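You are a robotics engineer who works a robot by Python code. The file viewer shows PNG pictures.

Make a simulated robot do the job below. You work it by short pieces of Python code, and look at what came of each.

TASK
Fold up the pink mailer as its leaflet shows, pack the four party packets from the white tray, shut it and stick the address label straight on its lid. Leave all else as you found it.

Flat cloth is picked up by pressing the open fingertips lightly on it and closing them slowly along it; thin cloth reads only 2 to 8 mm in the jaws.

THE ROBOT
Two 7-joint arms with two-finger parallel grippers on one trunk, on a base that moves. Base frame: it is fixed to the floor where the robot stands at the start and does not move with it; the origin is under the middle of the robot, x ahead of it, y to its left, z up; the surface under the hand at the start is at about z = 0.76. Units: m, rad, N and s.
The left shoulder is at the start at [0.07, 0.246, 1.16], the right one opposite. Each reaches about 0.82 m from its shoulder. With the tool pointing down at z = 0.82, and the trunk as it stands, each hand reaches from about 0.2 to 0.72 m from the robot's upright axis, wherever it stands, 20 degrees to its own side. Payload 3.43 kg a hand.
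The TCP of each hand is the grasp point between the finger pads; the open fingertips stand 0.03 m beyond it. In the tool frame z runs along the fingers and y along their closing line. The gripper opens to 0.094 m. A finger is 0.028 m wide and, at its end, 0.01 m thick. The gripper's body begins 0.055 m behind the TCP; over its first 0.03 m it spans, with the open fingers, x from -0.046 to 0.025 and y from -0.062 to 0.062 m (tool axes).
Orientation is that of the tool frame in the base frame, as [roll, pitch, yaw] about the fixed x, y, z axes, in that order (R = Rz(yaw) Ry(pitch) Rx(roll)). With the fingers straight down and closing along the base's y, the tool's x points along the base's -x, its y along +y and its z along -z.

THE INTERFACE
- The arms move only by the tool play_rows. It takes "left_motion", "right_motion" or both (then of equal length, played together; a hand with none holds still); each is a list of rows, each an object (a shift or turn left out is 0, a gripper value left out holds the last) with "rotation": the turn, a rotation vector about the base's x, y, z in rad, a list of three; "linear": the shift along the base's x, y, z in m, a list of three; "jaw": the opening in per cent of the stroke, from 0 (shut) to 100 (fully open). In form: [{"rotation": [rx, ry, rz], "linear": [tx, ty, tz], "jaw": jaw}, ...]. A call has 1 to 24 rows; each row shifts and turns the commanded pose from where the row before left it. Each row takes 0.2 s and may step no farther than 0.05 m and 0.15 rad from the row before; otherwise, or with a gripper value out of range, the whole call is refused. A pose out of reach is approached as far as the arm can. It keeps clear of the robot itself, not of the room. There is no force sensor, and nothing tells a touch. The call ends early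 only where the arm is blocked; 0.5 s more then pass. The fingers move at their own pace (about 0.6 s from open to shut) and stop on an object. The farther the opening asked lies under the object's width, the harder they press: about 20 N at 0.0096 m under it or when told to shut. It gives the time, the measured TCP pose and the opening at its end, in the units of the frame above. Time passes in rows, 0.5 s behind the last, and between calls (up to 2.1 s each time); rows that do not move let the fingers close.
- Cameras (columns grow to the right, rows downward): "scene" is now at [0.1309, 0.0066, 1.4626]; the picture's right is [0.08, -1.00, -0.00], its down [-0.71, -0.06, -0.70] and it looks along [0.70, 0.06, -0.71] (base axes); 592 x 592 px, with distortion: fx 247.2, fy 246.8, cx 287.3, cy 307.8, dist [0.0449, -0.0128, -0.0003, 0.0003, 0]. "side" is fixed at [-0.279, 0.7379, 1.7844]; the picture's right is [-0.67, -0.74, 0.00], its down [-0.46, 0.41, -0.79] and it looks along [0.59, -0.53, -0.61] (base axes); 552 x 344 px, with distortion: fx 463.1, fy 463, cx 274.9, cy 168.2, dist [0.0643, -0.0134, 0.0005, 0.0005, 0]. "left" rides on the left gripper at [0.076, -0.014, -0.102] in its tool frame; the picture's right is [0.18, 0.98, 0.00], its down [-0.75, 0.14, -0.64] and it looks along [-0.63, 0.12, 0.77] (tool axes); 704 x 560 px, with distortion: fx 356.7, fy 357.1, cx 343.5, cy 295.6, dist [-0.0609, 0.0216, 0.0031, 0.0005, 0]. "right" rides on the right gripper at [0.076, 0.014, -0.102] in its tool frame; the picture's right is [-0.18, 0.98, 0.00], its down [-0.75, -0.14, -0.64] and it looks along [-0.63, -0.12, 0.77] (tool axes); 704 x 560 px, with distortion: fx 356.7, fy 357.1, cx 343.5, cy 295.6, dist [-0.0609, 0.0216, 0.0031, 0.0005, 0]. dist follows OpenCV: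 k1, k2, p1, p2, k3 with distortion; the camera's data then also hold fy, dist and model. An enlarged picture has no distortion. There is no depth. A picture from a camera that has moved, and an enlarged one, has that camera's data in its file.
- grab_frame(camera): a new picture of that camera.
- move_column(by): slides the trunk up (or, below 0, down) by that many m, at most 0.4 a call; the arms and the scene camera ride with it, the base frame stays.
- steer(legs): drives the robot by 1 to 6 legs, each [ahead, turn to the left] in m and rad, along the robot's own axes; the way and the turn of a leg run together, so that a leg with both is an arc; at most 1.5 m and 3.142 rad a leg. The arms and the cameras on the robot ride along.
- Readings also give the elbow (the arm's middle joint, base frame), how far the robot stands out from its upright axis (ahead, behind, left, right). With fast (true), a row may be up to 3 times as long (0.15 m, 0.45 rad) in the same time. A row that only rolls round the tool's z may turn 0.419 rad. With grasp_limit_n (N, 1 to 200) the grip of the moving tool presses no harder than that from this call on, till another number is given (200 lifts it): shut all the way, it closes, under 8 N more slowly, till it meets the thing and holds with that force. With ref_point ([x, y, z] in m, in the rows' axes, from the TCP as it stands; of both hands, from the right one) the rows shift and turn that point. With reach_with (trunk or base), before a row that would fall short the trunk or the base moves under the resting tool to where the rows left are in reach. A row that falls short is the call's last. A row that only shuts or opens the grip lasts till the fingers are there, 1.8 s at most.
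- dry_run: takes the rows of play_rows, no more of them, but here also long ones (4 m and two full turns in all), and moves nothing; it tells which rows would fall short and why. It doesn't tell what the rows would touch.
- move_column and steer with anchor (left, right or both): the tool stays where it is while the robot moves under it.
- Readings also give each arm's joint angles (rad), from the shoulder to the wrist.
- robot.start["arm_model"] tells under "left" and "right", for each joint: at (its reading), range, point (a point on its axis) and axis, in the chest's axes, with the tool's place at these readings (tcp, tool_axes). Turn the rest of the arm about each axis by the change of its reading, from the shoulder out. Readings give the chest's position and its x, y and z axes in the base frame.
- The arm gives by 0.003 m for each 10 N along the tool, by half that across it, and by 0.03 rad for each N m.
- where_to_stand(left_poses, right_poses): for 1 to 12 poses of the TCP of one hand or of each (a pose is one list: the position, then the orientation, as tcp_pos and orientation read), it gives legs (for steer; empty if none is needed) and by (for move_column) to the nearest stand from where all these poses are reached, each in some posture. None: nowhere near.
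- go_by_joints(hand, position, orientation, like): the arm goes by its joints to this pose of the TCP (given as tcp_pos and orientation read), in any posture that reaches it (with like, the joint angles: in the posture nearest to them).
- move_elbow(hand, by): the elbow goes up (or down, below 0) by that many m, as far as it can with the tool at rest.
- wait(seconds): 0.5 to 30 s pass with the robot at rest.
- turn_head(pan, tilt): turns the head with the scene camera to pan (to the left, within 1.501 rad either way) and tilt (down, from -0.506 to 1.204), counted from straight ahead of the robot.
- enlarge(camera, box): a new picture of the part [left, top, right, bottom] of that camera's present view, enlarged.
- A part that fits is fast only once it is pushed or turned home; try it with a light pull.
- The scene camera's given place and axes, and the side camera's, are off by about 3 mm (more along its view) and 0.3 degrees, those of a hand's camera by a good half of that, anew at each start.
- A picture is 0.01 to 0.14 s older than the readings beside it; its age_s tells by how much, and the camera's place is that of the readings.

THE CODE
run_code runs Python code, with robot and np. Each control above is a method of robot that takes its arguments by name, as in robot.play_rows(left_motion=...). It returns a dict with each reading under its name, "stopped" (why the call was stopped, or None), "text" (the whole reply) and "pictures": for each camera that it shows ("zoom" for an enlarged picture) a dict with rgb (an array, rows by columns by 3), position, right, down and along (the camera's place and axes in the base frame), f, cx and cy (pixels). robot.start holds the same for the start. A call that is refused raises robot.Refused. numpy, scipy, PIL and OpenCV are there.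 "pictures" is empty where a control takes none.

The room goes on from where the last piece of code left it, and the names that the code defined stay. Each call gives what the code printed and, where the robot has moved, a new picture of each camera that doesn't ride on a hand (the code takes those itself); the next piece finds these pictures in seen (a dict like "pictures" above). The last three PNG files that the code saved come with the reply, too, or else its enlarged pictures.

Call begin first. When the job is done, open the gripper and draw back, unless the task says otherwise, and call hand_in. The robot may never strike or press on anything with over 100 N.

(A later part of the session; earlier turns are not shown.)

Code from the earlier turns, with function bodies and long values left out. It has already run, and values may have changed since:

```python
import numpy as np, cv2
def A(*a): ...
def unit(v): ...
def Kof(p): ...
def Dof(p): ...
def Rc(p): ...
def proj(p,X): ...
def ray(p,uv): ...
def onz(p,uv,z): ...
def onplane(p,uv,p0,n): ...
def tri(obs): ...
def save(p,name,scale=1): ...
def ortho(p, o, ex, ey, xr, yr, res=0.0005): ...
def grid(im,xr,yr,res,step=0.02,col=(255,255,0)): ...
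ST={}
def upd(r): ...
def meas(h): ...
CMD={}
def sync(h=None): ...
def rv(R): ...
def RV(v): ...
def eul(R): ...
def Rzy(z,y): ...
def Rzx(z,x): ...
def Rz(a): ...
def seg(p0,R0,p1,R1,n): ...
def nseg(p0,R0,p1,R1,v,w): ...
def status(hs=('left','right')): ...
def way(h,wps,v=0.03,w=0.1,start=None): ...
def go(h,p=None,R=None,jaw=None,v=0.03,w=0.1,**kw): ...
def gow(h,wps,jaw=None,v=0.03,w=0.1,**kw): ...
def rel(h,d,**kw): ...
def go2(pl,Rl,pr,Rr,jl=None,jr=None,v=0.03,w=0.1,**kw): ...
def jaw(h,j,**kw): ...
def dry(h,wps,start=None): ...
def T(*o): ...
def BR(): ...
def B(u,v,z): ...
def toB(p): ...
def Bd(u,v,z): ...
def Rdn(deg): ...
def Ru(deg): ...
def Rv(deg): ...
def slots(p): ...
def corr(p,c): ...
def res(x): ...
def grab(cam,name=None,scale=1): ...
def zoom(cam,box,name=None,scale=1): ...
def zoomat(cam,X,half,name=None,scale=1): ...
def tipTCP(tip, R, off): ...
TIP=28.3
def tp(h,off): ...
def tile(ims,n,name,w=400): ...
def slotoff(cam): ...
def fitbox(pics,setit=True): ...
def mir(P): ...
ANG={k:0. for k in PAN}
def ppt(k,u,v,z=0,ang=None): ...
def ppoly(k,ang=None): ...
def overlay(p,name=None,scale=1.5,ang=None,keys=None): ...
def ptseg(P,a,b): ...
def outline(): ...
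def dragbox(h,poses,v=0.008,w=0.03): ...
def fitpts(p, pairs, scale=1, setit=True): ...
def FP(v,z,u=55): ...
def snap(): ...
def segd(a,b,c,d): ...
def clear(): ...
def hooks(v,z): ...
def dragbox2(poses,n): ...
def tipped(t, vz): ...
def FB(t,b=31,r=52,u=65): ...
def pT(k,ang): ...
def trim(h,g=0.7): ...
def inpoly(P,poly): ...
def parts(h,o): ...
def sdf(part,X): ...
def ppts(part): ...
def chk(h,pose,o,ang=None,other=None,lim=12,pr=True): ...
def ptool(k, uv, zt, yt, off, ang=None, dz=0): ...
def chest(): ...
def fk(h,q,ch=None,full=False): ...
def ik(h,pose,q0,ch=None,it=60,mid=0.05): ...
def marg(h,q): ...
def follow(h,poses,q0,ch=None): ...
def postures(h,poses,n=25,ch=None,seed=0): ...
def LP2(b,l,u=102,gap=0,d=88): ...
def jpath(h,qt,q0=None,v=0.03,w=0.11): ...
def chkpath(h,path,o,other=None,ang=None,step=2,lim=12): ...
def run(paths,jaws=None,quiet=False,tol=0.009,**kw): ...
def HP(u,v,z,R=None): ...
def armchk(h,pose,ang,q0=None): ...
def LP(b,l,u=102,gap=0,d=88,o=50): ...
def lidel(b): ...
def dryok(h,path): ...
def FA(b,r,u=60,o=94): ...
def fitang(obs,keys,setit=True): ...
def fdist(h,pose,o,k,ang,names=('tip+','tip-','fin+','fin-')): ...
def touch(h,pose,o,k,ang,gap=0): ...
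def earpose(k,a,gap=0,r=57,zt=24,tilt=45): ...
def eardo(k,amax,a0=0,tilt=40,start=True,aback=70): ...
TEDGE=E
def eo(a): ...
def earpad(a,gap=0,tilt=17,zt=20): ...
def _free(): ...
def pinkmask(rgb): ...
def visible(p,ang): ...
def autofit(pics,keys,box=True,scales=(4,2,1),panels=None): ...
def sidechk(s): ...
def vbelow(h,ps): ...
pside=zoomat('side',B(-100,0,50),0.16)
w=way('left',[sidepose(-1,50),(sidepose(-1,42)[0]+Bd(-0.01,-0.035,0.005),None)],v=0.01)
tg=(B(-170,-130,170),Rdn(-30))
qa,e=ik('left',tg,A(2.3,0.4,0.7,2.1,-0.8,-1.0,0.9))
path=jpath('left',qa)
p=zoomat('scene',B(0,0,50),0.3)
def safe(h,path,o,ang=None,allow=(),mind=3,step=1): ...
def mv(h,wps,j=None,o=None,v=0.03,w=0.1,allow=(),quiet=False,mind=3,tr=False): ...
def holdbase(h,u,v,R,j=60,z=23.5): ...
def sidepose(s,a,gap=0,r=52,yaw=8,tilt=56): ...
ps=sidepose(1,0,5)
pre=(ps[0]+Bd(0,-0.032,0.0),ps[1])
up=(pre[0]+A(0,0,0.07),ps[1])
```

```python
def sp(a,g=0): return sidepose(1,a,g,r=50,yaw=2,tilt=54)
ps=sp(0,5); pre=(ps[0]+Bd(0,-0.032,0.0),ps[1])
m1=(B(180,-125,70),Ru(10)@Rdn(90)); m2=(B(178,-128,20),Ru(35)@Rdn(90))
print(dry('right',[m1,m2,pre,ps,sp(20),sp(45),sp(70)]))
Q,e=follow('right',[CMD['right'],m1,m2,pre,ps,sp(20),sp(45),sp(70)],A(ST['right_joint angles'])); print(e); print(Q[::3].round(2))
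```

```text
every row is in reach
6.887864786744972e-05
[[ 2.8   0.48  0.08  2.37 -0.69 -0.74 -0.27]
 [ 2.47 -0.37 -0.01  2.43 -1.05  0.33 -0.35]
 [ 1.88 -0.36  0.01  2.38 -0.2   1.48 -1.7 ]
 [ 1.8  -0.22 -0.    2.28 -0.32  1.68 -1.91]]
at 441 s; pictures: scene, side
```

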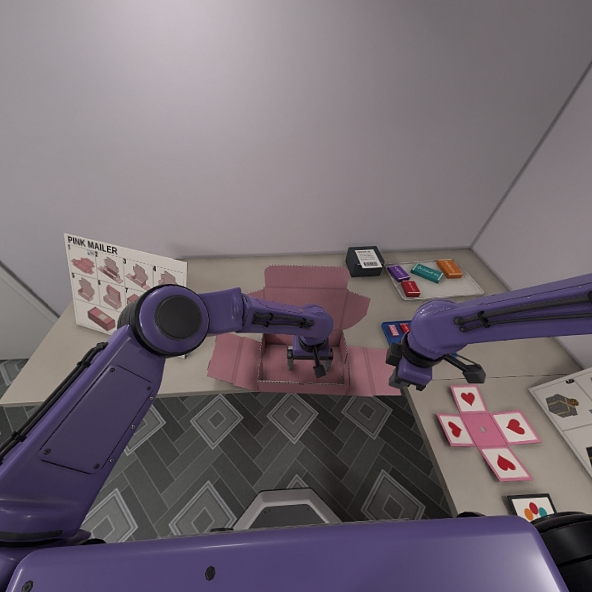

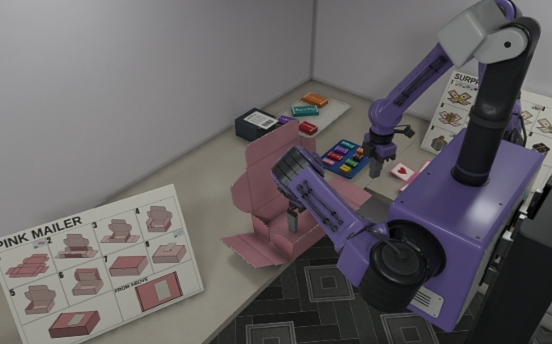

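```python
mv('right',[m1,m2,pre],j=0,allow=('table',),v=0.02,tr=True)
go('right',*ps,v=0.01,quiet=True)
path=way('right',[sp(a) for a in np.arange(0,71,5)],v=0.01); print([vbelow('right',x) for x in path]); dryok('right',path); run({'right':path})
ANG['oR']=66
p=zoomat('scene',B(0,0,50),0.3); autofit([p],['oR']); overlay(p,'c.png',1.5)
```

```text
n 15 tcp range [ 175. -128.  -21.] [ 200. -110.  153.] {'tip+/table': (-44.2, 14), 'tip-/table': (-36.1, 14), 'fin+/table': (-33.4, 14), 'fin-/table': (-21.2, 14), 'body/table': (-27.6, 14), 'rail/table': (-1.8, 14), 'motor/table': (3.0, 14)}
right pos [ 0.3244 -0.1814  0.7436] err mm [-0.5 -0.2  1.2] rot err [-0.001  0.002 -0.001] open 0.0 q [1.702, -0.164, 0.042, 2.292, -0.393, 1.845, -2.051] elb [0.3271, -0.1517, 1.1465]
[np.float64(-60.0), np.float64(-60.0), np.float64(-60.0), np.float64(-60.0), np.float64(-59.0), np.float64(-59.0), np.float64(-58.0), np.float64(-59.0), np.float64(-61.0), np.float64(-65.0), np.float64(-68.0), None, None, None, None]
right pos [ 0.359  -0.1684  0.8069] err mm [-3.  -0.7 -2. ] rot err [-0.003  0.005  0.   ] open 0.0 q [1.997, -0.094, 0.106, 2.416, -0.297, 1.625, -2.039] elb [0.3187, -0.1694, 1.2351]
box [ 0.4358 -0.002 ] 4.54 {'oR': 64.9} n 802 med 1.42
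at 451 s; pictures: scene, side, c.png
```

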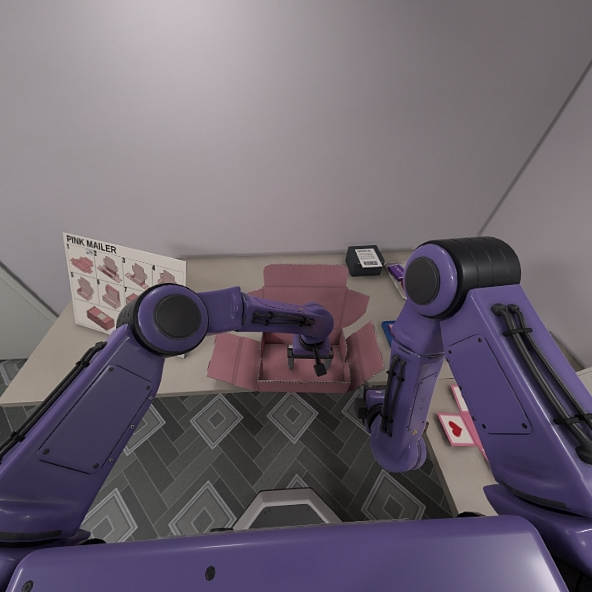

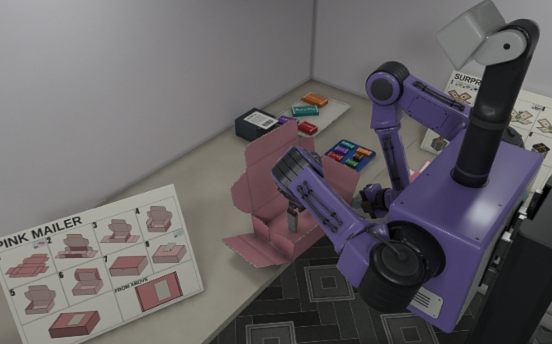

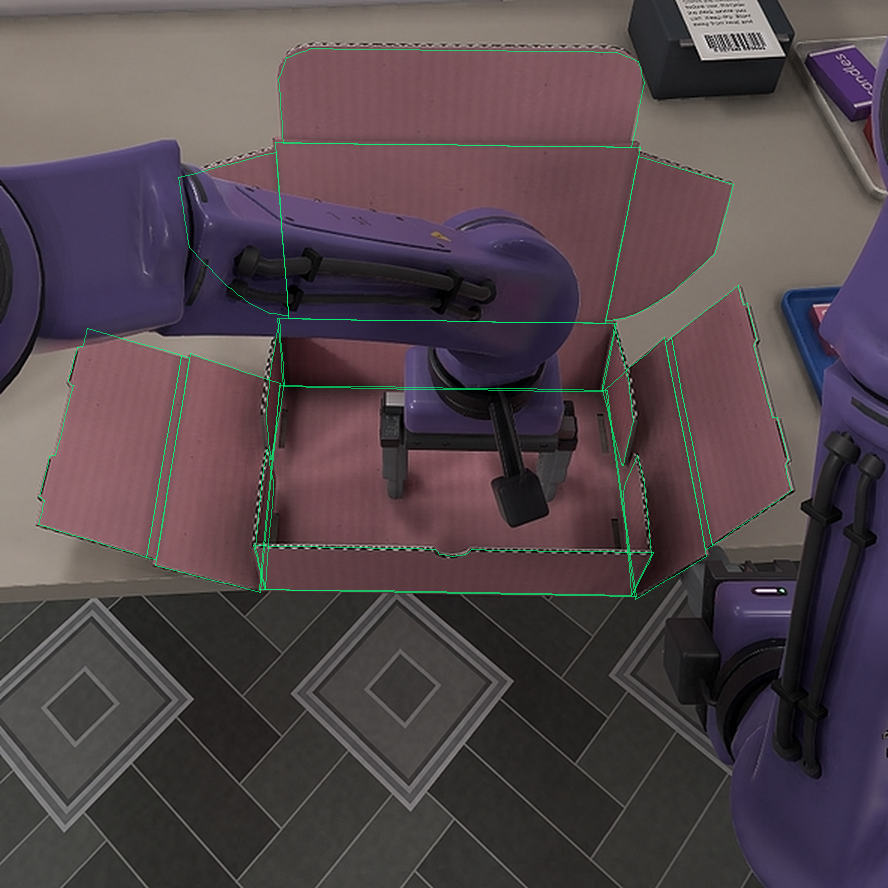

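```python
w=way('right',[sp(50),sp(40),(sp(36)[0]+Bd(0.004,-0.045,0.0),None)],v=0.01); dryok('right',w); run({'right':w},quiet=True)
ANG['oR']=32
mv('right',[(B(185,-135,35),Ru(35)@Rdn(90)),(B(190,-130,75),Ru(10)@Rdn(90)),(B(220,-130,170),Rdn(80))],allow=('table',))
rel('left',[0,0,0.014],v=0.005,quiet=True); rel('left',[0,0,0.10],quiet=True)
mv('left',[(B(-30,-81,140),Rdn(-90))],j=45,o=94,tr=True)
p=zoomat('scene',B(0,0,50),0.3); autofit([p,grab('left'),grab('right')],['oL','oR','back','front']); overlay(p,'c.png',1.5)
```

```text
n 13 tcp range [ 183. -135.   18.] [ 220. -130.  170.] {'tip+/table': (-6.3, 0), 'fin+/table': (6.5, 0), 'tip-/table': (1.3, 0)}
Traceback (most recent call last):
  File "code79", line 4, in <module>
    mv('right',[(B(185,-135,35),Ru(35)@Rdn(90)),(B(190,-130,75),Ru(10)@Rdn(90)),(B(220,-130,170),Rdn(80))],allow=('table',))
    ~~^^^^^^^^^^^^^^^^^^^^^^^^^^^^^^^^^^^^^^^^^^^^^^^^^^^^^^^^^^^^^^^^^^^^^^^^^^^^^^^^^^^^^^^^^^^^^^^^^^^^^^^^^^^^^^^^^^^^^^
  File "code76", line 10, in mv
    safe(h,path,o,allow=allow,mind=mind); run({h:path},{h:j},quiet=quiet)
    ~~~~^^^^^^^^^^^^^^^^^^^^^^^^^^^^^^^^
  File "code76", line 7, in safe
    dryok(h,path)
    ~~~~~^^^^^^^^
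  File "code52", line 7, in dryok
    if 'every row is in reach' not in t: raise Exception(t)
                                         ^^^^^^^^^^^^^^^^^^
Exception: right hand would fall short: row 4, 5, 6, 7, 10, 11, 12, 13 (row 4: joint 4 at its end (1 is at the shoulder); short by 0.008 m and 0.087 rad; another posture of the arm reaches the last pose; with reach_with the robot looks for a place from which the rows are in reach)
at 453 s; pictures: scene, side
```

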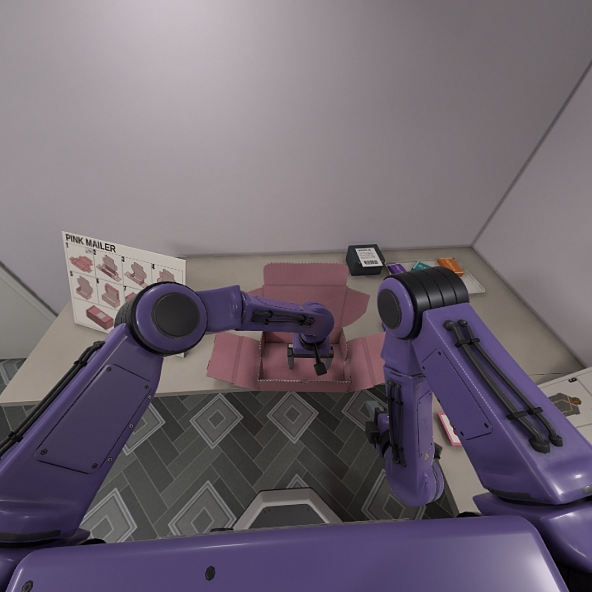

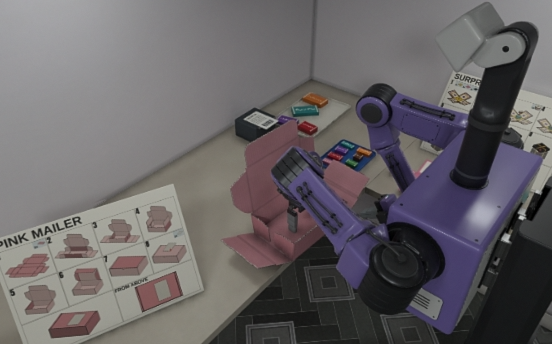

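```python
rel('left',[0,0,0.014],v=0.005,quiet=True); rel('left',[0,0,0.11],quiet=True)
r=upd(robot.steer(legs=[[-0.06,0]])); print(r['stopped'],ST['robot x, y, heading']); sync()
tg=(B(200,-170,170),Rdn(60))
qa,e=ik('right',tg,A(2.6,0.3,0.2,2.3,-0.5,-0.7,-0.2)); print(qa,e,ST['right_joint angles'])
rel('right',[0,0,0.04],quiet=True)
path=jpath('right',qa); print(np.array([toB(x[0]) for x in path[::3]]).round()); safe('right',path,0,allow=('table',)); run({'right':path})
```

```text
None [-0.1125, -0.015, 0.144]
[ 2.793   0.364   0.0712  2.357  -0.5636 -0.6561 -0.2177] 2.0039496621072037e-05 [1.773, -0.168, 0.002, 2.389, -0.457, 1.878, -2.032]
[[ 177. -181.   46.]
 [ 150. -165.   46.]
 [ 138. -160.   68.]
 [ 158. -164.  114.]
 [ 199. -168.  168.]]
n 13 tcp range [ 138. -181.   44.] [ 199. -160.  168.] {}
right pos [ 0.2853 -0.212   0.9325] err mm [1.3 1.7 0.8] rot err [ 0.004  0.004 -0.002] open 0.0 q [2.803, -0.007, -0.026, 2.354, 0.176, -0.525, -0.904] elb [0.1136, -0.2318, 1.4119]
at 462 s; pictures: scene, side
```

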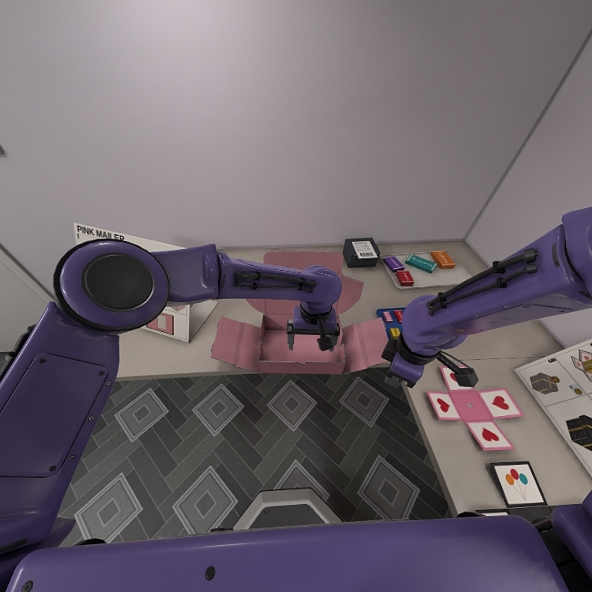

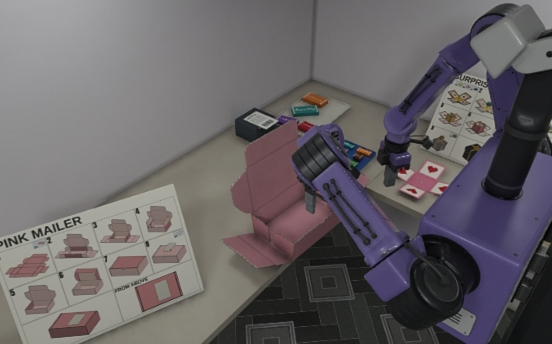

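```python
mv('left',[(B(-30,-82,140),Rdn(-90))],j=45,o=94,tr=True)
p=zoomat('scene',B(0,0,50),0.3); autofit([p,grab('left'),grab('right')],['oL','oR','back','front']); overlay(p,'c.png',1.5)
def slidebox(h,x,y,t,u):
    s=1 if h=='right' else -1
    Rg=Ru(90-ANG['front'])@Rdn(90*s); c=ppt('front',u,-79.5-58,-0.9)
    mv(h,[(B(u,c[1]-3,130),Rg)],j=45,quiet=True); mv(h,[(B(*c),Rg)],v=0.015,quiet=True)
    jaw(h,0); dragbox(h,[(x,y,t)],v=0.006,w=0.025); print('opening',ST[h+'_opening'])
    jaw(h,45,quiet=True); rel(h,[0,0,0.085],quiet=True)
slidebox('left',0.49,0.012,8.4,-30)
p=zoomat('scene',B(0,0,50),0.3); autofit([p,grab('left')],['oL','oR','back','front']); overlay(p,'b.png',1.5)
```

```text
n 16 tcp range [-30. -82. 140.] [ 18. -64. 147.] {}
left pos [0.3548 0.0233 0.9028] err mm [ 3.1  1.9 -1. ] rot err [-0.     0.003 -0.002] open 0.0425 q [1.848, 0.134, 1.103, 1.545, -0.864, -1.381, 0.028] elb [0.1988, 0.2918, 1.2128]
box [ 0.435  -0.0012] 4.29 {'oL': 30.1, 'oR': 34.8, 'back': 80.6, 'front': 89.4} n 1087 med 1.38
n 1 tcp range [-30. -83. 130.] [-30. -83. 130.] {}
n 5 tcp range [-30. -82.  57.] [-30. -80. 115.] {}
left pos [0.3546 0.0207 0.818 ] err mm [ 1.8 -2.1 -2.9] rot err [ 0.002 -0.     0.001] open 0.0073 q [1.698, 0.075, 1.014, 1.473, -1.04, -1.225, 0.009] elb [0.2045, 0.2755, 1.1685]
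left pos [0.4073 0.028  0.8197] err mm [ 0.9 -2.  -1.2] rot err [ 0.001 -0.002  0.001] open 0.0072 q [1.634, 0.023, 1.047, 1.218, -0.958, -1.302, -0.086] elb [0.2089, 0.2615, 1.1517]
opening 0.0072
box [0.489 0.012] 8.44 {'oL': 30.7, 'oR': 33.8, 'back': 80.8, 'front': 90.4} n 952 med 1.37
at 474 s; pictures: scene, side, c.png, b.png
```

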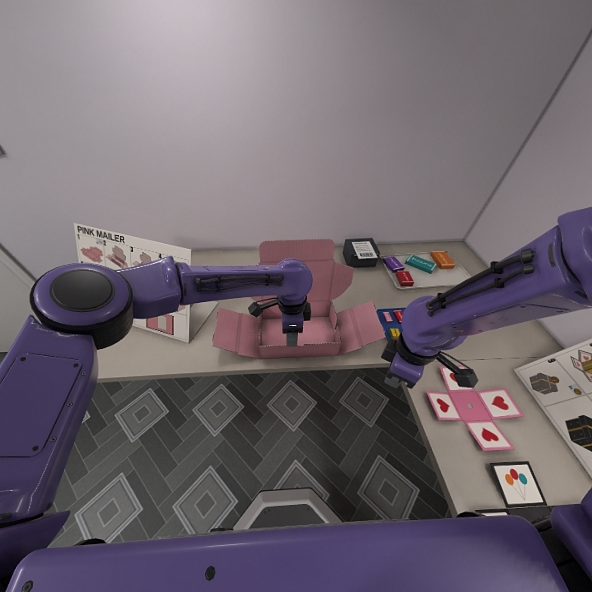

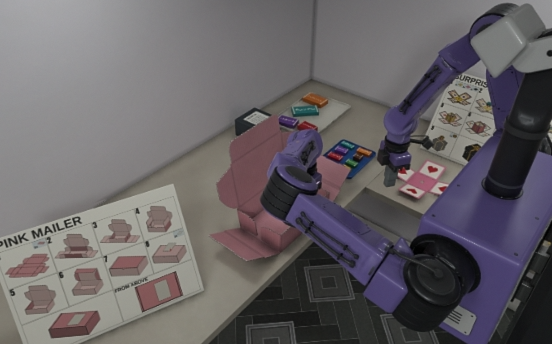

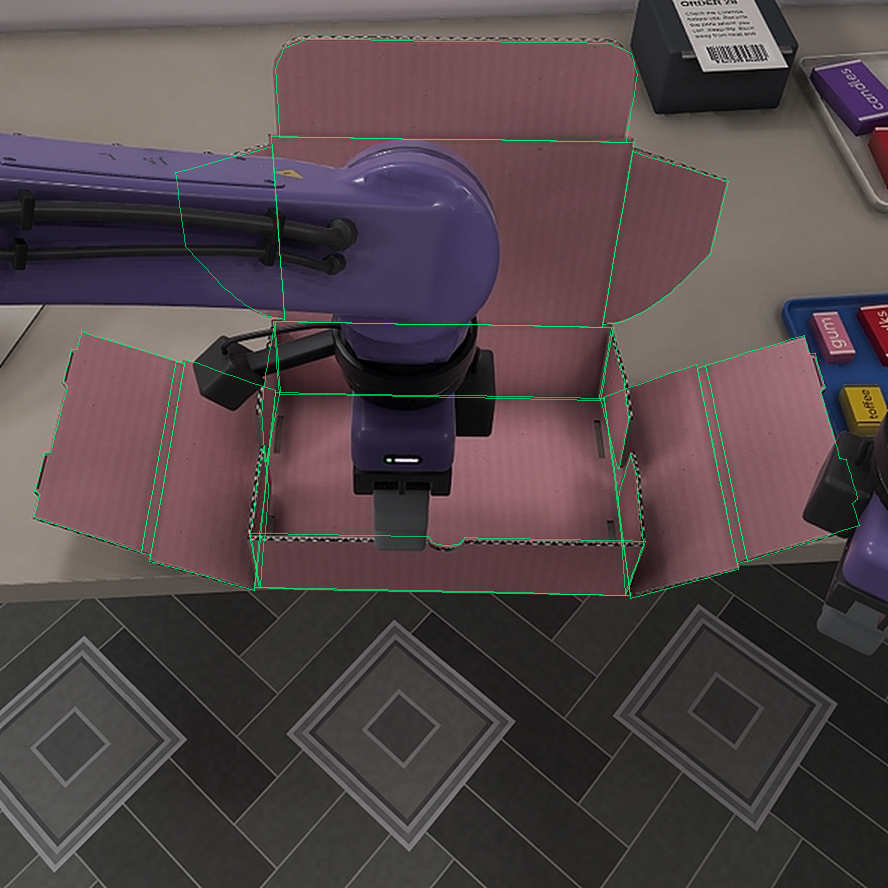

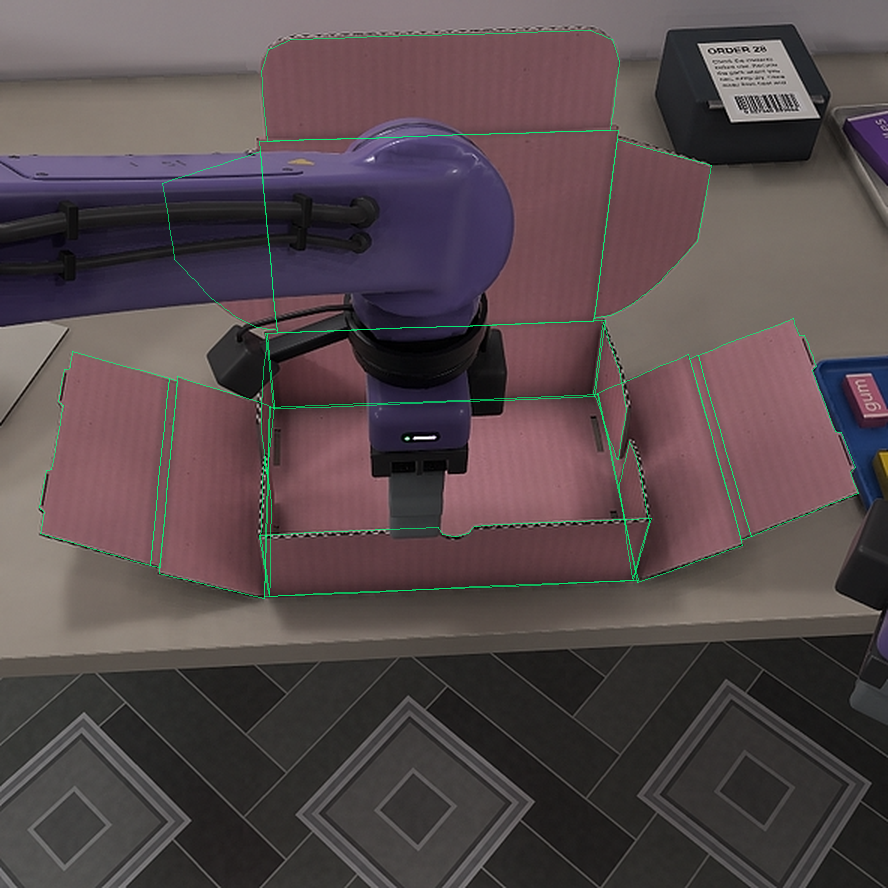

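```python
rel('left',[0,0,0.02],quiet=True)
go2(CMD['left'][0]+Bd(-0.02,-0.10,0.0),None,CMD['right'][0]+Bd(0.03,-0.02,0.02),None,quiet=True)
r=upd(robot.steer(legs=[[0.11,0]])); print(r['stopped'],ST['robot x, y, heading']); sync()
def sang(s,a,phi):
    k='R' if s>0 else 'L'; return {'o'+k:a,'s'+k:phi/2,'i'+k:phi/2}
def rollpose(s,phi,a=91,ro=30,d=44,v=0):
    k='R' if s>0 else 'L'; an=sang(s,a,phi)
    O=ppt('o'+k,s*(123.5+ro),v,-1.8,an); I=ppt('i'+k,s*(203.5+d),v,-1.8,an)
    e=I-O; o=np.linalg.norm(e); T=np.degrees(np.arctan2(e[2],-s*e[0])); R=Rv(s*T)@Rdn(0)
    return (tipTCP(B(*((O+I)/2)),R,(0,0,TIP)),R),o,T
def liftpose(s,a,gap=0,a0=34,v=0):
    k='R' if s>0 else 'L'; h='right' if s>0 else 'left'
    f=(a-a0)/(91-a0); phi=30*min(1,max(0,f)*1.3); an=sang(s,a,phi); _,oB,TB=rollpose(s,30)
    T=62+(TB-62)*f; R=Rv(s*T)@Rdn(0); I=ppt('i'+k,s*(203.5+44),v,-1.8,an)
    o=float(np.clip((I[2]-30)/np.sin(np.radians(T)),0,oB)) if f<0.99 else oB
    ps=(tipTCP(B(*I),R,(0,s*o/2,TIP)),R)
    Rk,tk=pT('i'+k,{**ANG,**an}); n=BR()@(Rk@A(0,0,-1)); p_=ps[0]+n*0.02
    for i in range(14):
        dd=fdist(h,(p_,R),o,'i'+k,an,('tip+','fin+') if s>0 else ('tip-','fin-'))-gap; p_=p_-n*dd/1000
    return (p_,R),o,an
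HOLD=((B(-40,0,28),Rdn(0)),66)
for a in (34,45,60,75,85,91):
    ps,o,an=liftpose(1,a); print(a,round(o),toB(ps[0]).round(),end=' '); chk('right',ps,o,an,HOLD,lim=10); print('   low',min((ppts(pp)@(BR().T@ps[1]).T+toB(ps[0]))[:,2].min() for pp in parts('right',o).values()).round())
for phi in (30,60,90,120,150,170,180):
    ps,o,T=rollpose(1,phi); print(phi,round(o),round(T),toB(ps[0]).round(),end=' '); chk('right',ps,o,sang(1,91,phi),HOLD,lim=6)
ps,o,an=liftpose(1,34,8); pre=(ps[0]+Bd(0.045,0,0.02),ps[1])
print(dry('right',[(pre[0]+A(0,0,0.08),pre[1]),pre,ps,liftpose(1,60)[0],rollpose(1,30)[0],rollpose(1,100)[0],rollpose(1,180)[0]]))
```

```text
None [-0.0018, 0.0016, 0.144]
34 43 [269.   0.  52.] {'tip+/iR': 2.3, 'fin+/iR': -0.0}
   low 11.0
45 67 [254.   0.  67.] {'tip+/iR': 0.0, 'fin+/iR': 6.9}
   low 16.0
60 88 [220.   0.  81.] {'tip+/iR': 0.0}
   low 20.0
75 91 [176.  -0.  86.] {'tip+/iR': -0.0}
   low 24.0
85 91 [152.  -0.  84.] {'tip+/iR': -0.0}
   low 22.0
91 91 [138.   0.  81.] {'tip-/eFR': -1.4, 'tip-/eBR': -1.0, 'tip-/oR': -0.2, 'tip+/iR': 0.0}
   low 19.0
30 91 74 [138.   0.  81.] {'tip-/eFR': -1.2, 'tip-/eBR': -1.0, 'tip-/oR': 0.0, 'tip+/iR': 0.2}
60 83 59 [127.  -0.  79.] {'tip-/eFR': -0.9, 'tip-/eBR': -0.9, 'tip-/oR': -0.0, 'tip+/iR': 0.4}
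90 70 44 [118.   0.  74.] {'tip-/eFR': -0.8, 'tip-/eBR': -0.9, 'tip-/oR': 0.0, 'tip+/iR': 0.4}
120 52 29 [115.   0.  66.] {'tip-/eFR': -1.0, 'tip-/eBR': -0.8, 'tip-/oR': -0.0, 'tip+/iR': 0.4}
150 31 13 [115.   0.  60.] {'tip-/eFR': -1.3, 'fin-/eFR': 4.3, 'tip-/eBR': -0.8, 'fin-/eBR': 4.7, 'tip-/oR': -0.0, 'tip+/iR': 0.4}
170 16 2 [117.  -0.  58.] {'tip-/eFR': -1.5, 'fin-/eFR': -0.3, 'tip-/eBR': -1.0, 'fin-/eBR': -0.0, 'tip-/oR': -0.0, 'fin-/oR': 1.4, 'fin+/sR': 5.2, 'fin-/sR': 2.4, 'tip+/iR': 0.4, 'fin+/iR': 3.2}
180 8 -4 [118.  -0.  57.] {'tip-/eFR': -3.2, 'fin-/eFR': -3.2, 'tip-/eBR': -2.5, 'fin-/eBR': -3.3, 'tip-/oR': -1.3, 'fin-/oR': -2.6, 'fin+/sR': 2.6, 'fin-/sR': -2.6, 'tip+/iR': 0.2, 'fin+/iR': 1.7, 'tip-/iR': 5.1, 'fin-/iR': 3.9}
every row is in reach
at 478 s; pictures: scene, side
```

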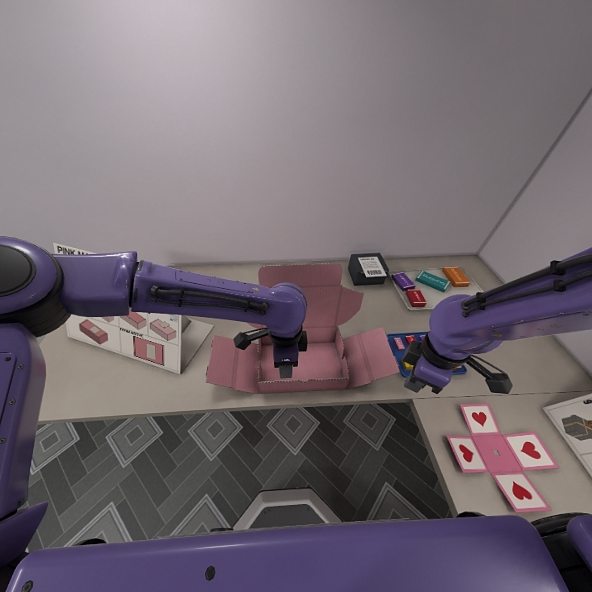

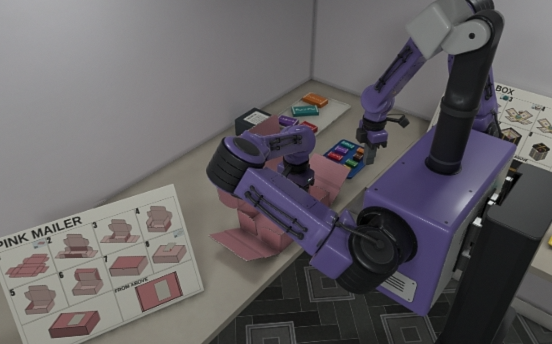

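```python
def liftpose(s,a,gap=0,a0=34,v=0):
    k='R' if s>0 else 'L'; h='right' if s>0 else 'left'
    f=(a-a0)/(90.5-a0); phi=30*min(1,max(0,f)*1.3); an=sang(s,a,phi); _,oB,TB=rollpose(s,30,90.5)
    T=62+(TB-62)*f; R=Rv(s*T)@Rdn(0); I=ppt('i'+k,s*(203.5+44),v,-1.8,an)
    o=float(np.clip((I[2]-np.interp(f,[0,0.7],[55,30]))/np.sin(np.radians(T)),0,oB)) if f<0.99 else oB
    ps=(tipTCP(B(*I),R,(0,s*o/2,TIP)),R)
    Rk,tk=pT('i'+k,{**ANG,**an}); n=BR()@(Rk@A(0,0,-1)); p_=ps[0]+n*0.02
    for i in range(14):
        dd=fdist(h,(p_,R),o,'i'+k,an,('tip+','fin+') if s>0 else ('tip-','fin-'))-gap; p_=p_-n*dd/1000
    return (p_,R),o,an
def jawseq(os,cur):
    out=[]
    for o in os:
        if abs(o-cur)>=3.2: cur=o
        out.append(min(100,cur/0.94))
    return out
holdbase('left',-38,0,Rdn(0),75,22.5)
p=zoomat('scene',B(0,0,50),0.3); autofit([p],['oR'],scales=(2,1))
ps,o,an=liftpose(1,34,7); pre=(ps[0]+Bd(0.04,0,0.012),ps[1])
W=np.vstack([ppts(pp)@(BR().T@pre[1]).T+toB(pre[0]) for pp in parts('right',o).values()]); print(o,W[W[:,0]>285][:,2].min())
mv('right',[(pre[0]+A(0,0,0.09),pre[1])],j=o/0.94,tr=True); mv('right',[pre,ps],v=0.015,quiet=True)
L=[liftpose(1,a) for a in np.linspace(34,90.5,22)]
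path=[l[0] for l in L]; js=jawseq([o]+[l[1] for l in L[:-1]],o); print(np.round(js))
dryok('right',path); run({'right':path+[path[-1]]},{'right':js+[js[-1] if abs(js[-1]*0.94-L[-1][1])<3.2 else L[-1][1]/0.94]})
ANG.update(L[-1][2])
p=zoomat('scene',B(60,0,50),0.2); overlay(p,'c.png',1.5); pr=grab('right'); overlay(pr,'a.png',1.3); pl=grab('left'); overlay(pl,'b.png',1.3)
```

```text
n 18 tcp range [-48. -65. 105.] [-38.   0. 160.] {}
n 5 tcp range [-38.   0.  36.] [-38.   0.  91.] {'tip+/base': (7.7, 4), 'tip-/base': (7.7, 4)}
left pos [0.4827 0.0489 0.7919] err mm [-0.7 -0.7  5.6] rot err [ 0.    -0.007 -0.003] open 0.0701 q [1.834, -0.124, 0.689, 1.349, -0.707, -0.942, 1.344] elb [0.3116, 0.2389, 1.1965]
box [0.4888 0.011 ] 8.43 {'oR': 34.4} n 793 med 1.38
14.37660209704114 42.19502894412447
n 15 tcp range [ 228. -133.  161.] [306.   0. 185.] {}
right pos [ 0.5303 -0.2931  0.9239] err mm [-3.3 -1.5 -0.6] rot err [ 0.001 -0.003  0.002] open 0.014 q [2.178, 0.833, 0.005, 1.347, 0.908, -1.644, -0.309] elb [0.3086, -0.418, 1.2354]
n 9 tcp range [266.  -2.  59.] [307.   0. 145.] {}
[15. 15. 24. 33. 41. 49. 57. 63. 70. 76. 81. 86. 90. 94. 94. 97. 97. 97. 97. 97. 97. 97.]
right pos [ 0.5097 -0.1272  0.8459] err mm [ 0.6 -0.8  1.4] rot err [-0.009  0.001 -0.004] open 0.0913 q [1.792, 0.667, 0.319, 1.436, 1.098, -1.377, -0.604] elb [0.359, -0.3684, 1.1735]
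at 497 s; pictures: scene, side, c.png, a.png, b.png
```

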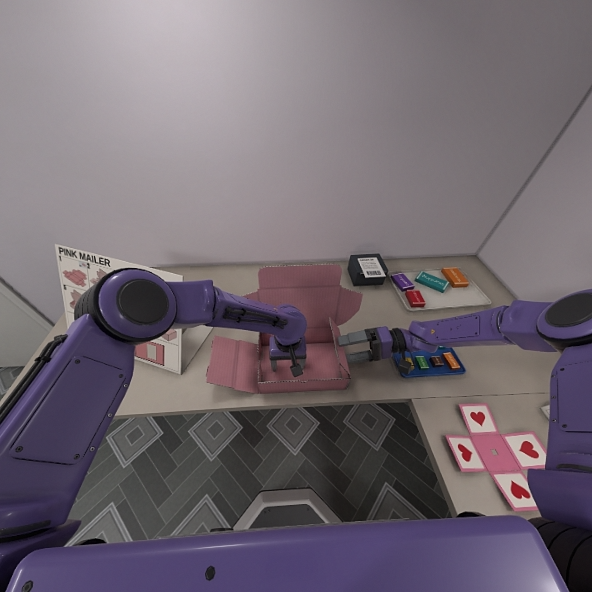

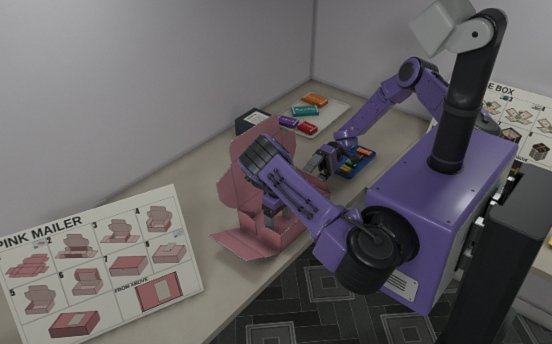

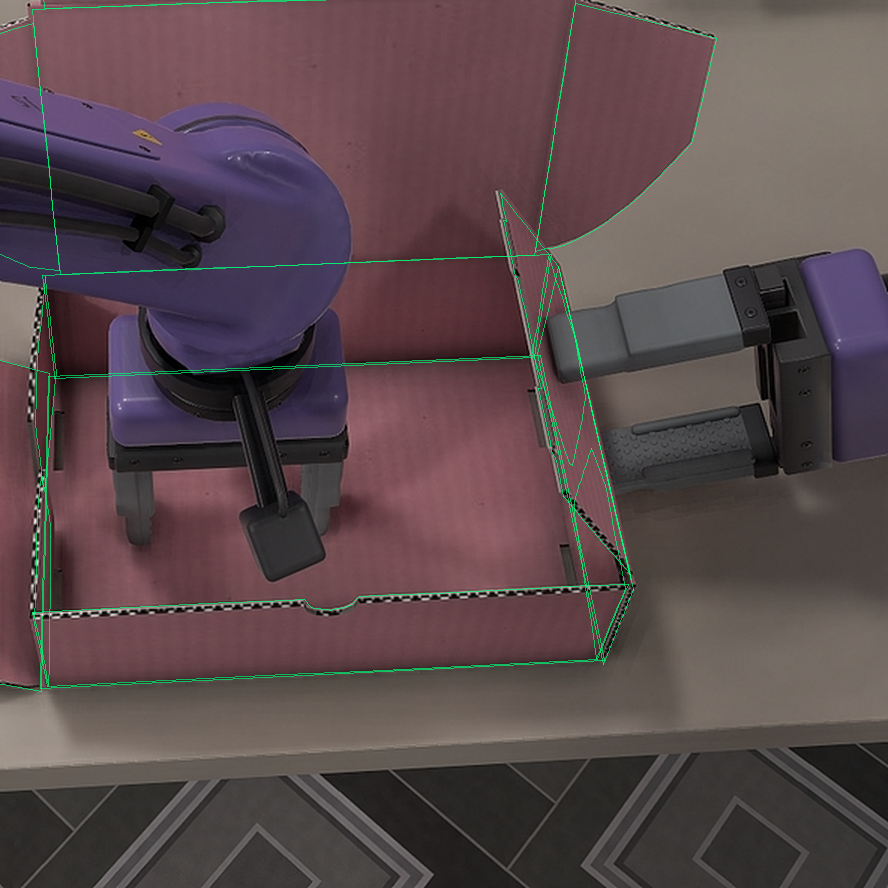

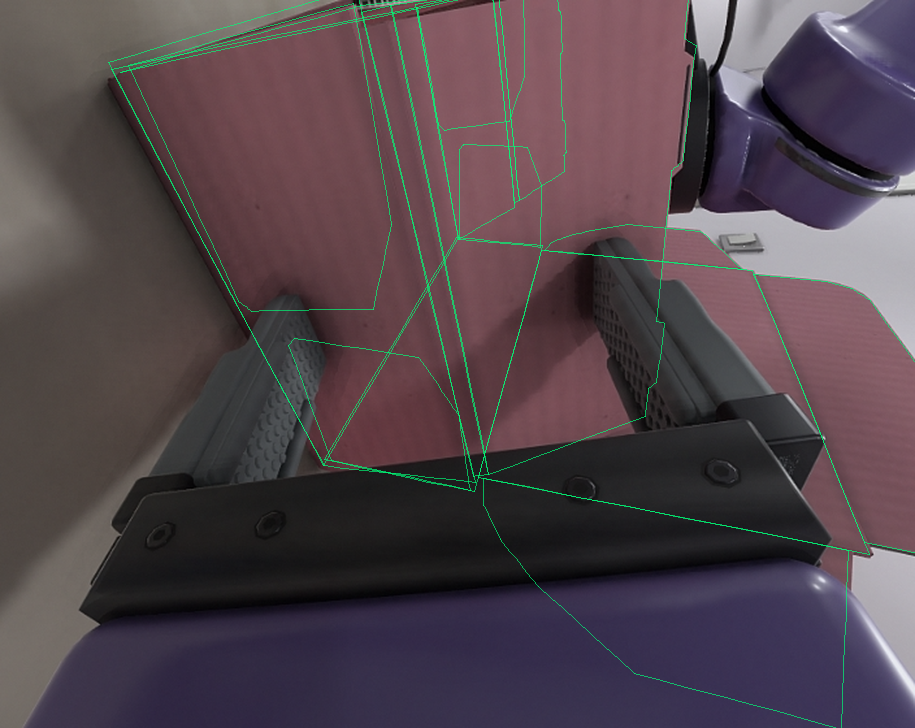

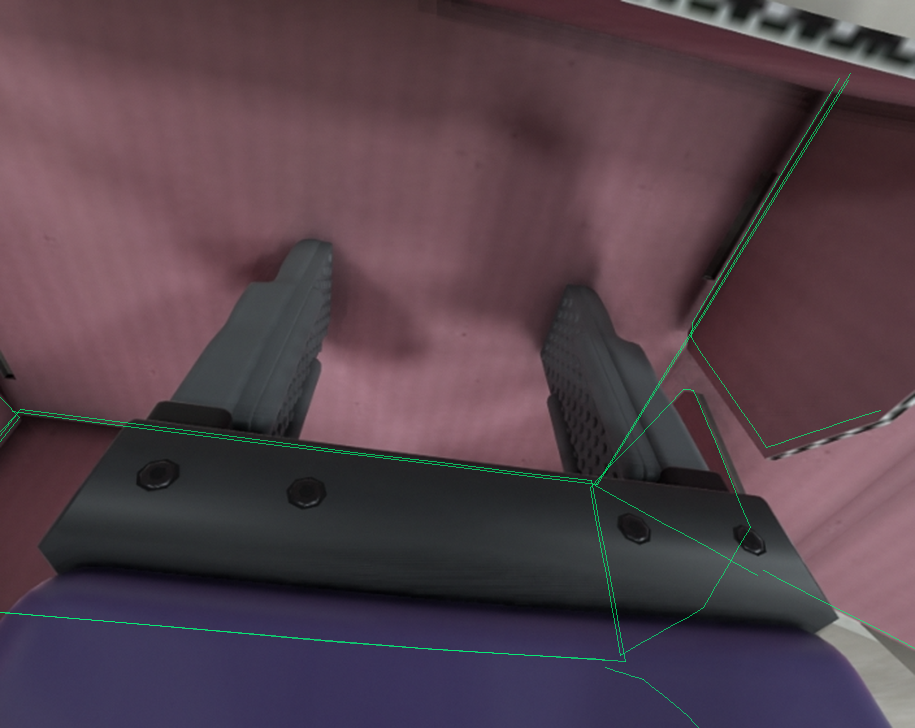

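```python
def rollgo(s,p0,p1,a=90.5,step=3.0,**kw):
    h='right' if s>0 else 'left'
    ph=np.linspace(p0,p1,int(np.ceil((p1-p0)/step))+1); L=[]
    for f in ph:
        ps,o,T=rollpose(s,f,a,**kw)
        if T<0.5: R=Rv(s*0.5)@Rdn(0); ps=(tipTCP(ps[0]+ps[1][:,2]*TIP/1000,R,(0,0,TIP)),R)
        L.append((ps,o))
    path=[l[0] for l in L[1:]]; js=jawseq([l[1]-1.0 for l in L[:-1]]+[L[-1][1]-1.0],JW[h]); path.append(path[-1])
    dryok(h,path); run({h:path},{h:js}); JW[h]=js[-1]*0.94; ANG.update(sang(s,a,p1))
JW={'right':91}
rollgo(1,30,93)
p=zoomat('scene',B(60,0,50),0.16); overlay(p,'c.png',1.6); pr=grab('right'); overlay(pr,'a.png',1.3); save(pr,'b.png',1.3)
```

```text
right pos [ 0.5063 -0.1055  0.8373] err mm [0.2 0.5 0.5] rot err [-0.012 -0.001 -0.004] open 0.0685 q [2.114, 0.342, 0.094, 1.696, 0.948, -0.845, -0.628] elb [0.3621, -0.2898, 1.2637]
at 502 s; pictures: scene, side, c.png, a.png, b.png
```

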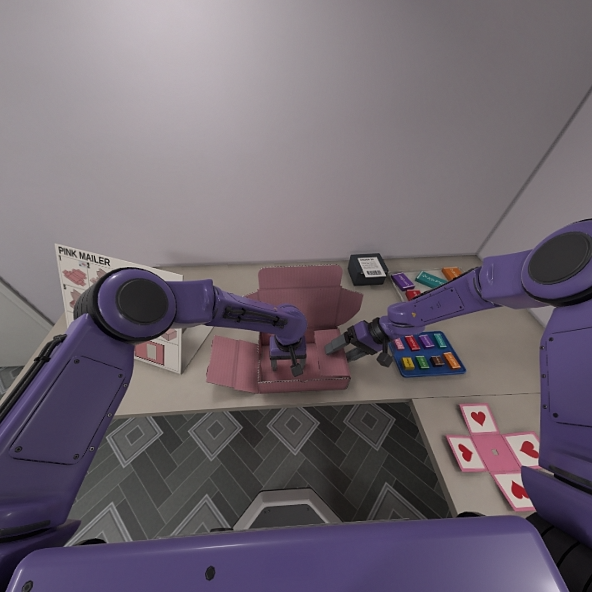

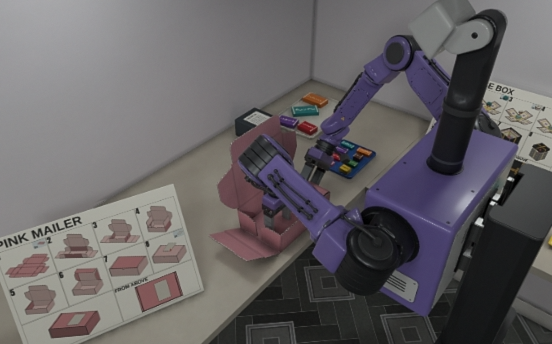

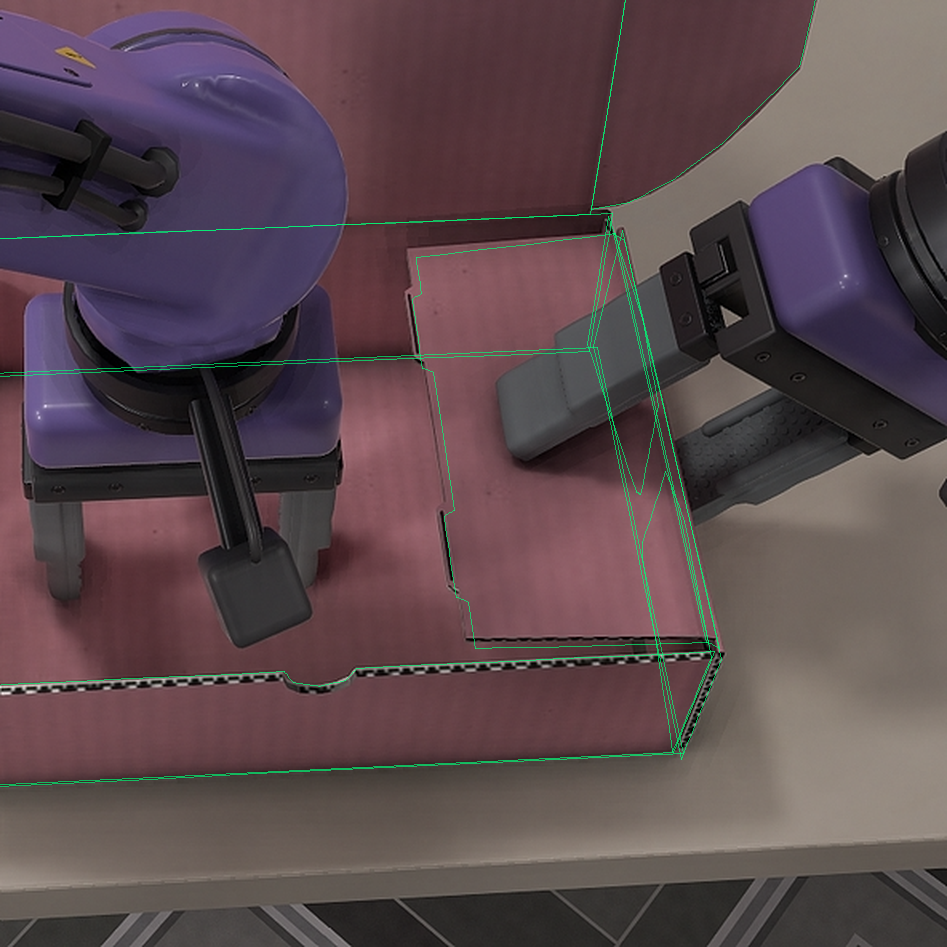

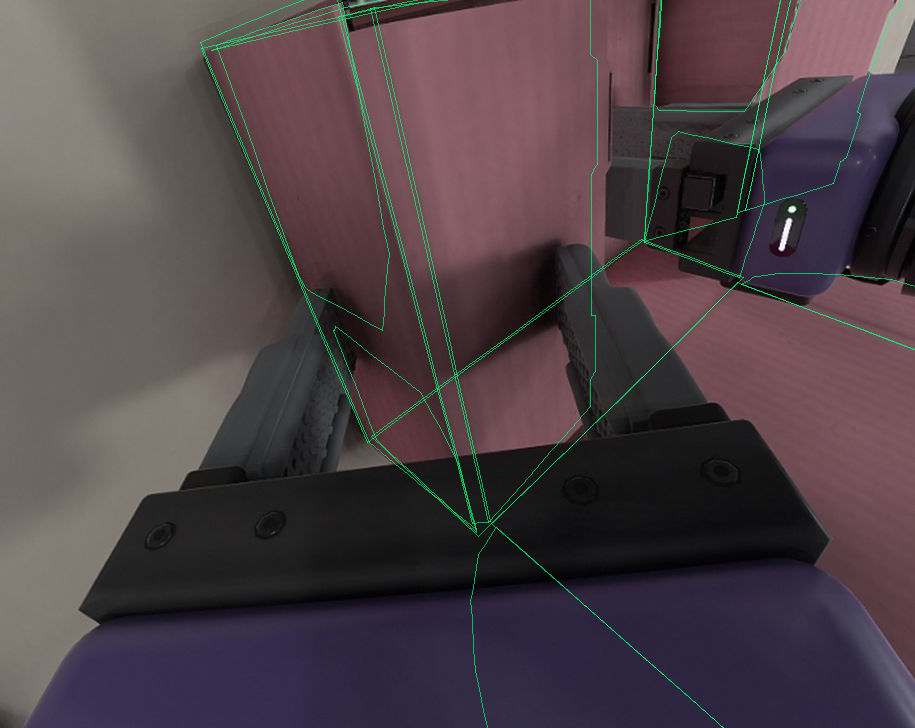

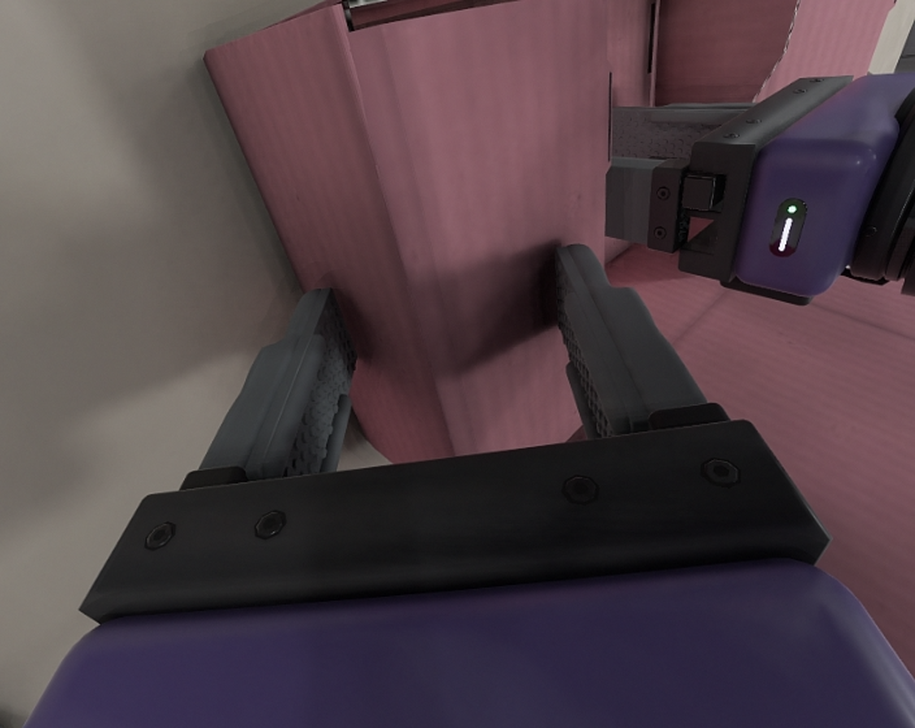

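```python
rollgo(1,93,150,step=2.5)
p=zoomat('scene',B(60,0,50),0.16); overlay(p,'c.png',1.6); pr=grab('right'); overlay(pr,'a.png',1.3); save(p,'b.png',1.6)
```

```text
right pos [ 0.5063 -0.1026  0.8252] err mm [0.6 0.9 1.1] rot err [-0.005  0.    -0.005] open 0.0329 q [2.213, -0.134, -0.021, 1.759, 0.846, -0.618, -0.351] elb [0.3409, -0.1576, 1.2956]
at 507 s; pictures: scene, side, c.png, a.png, b.png
```

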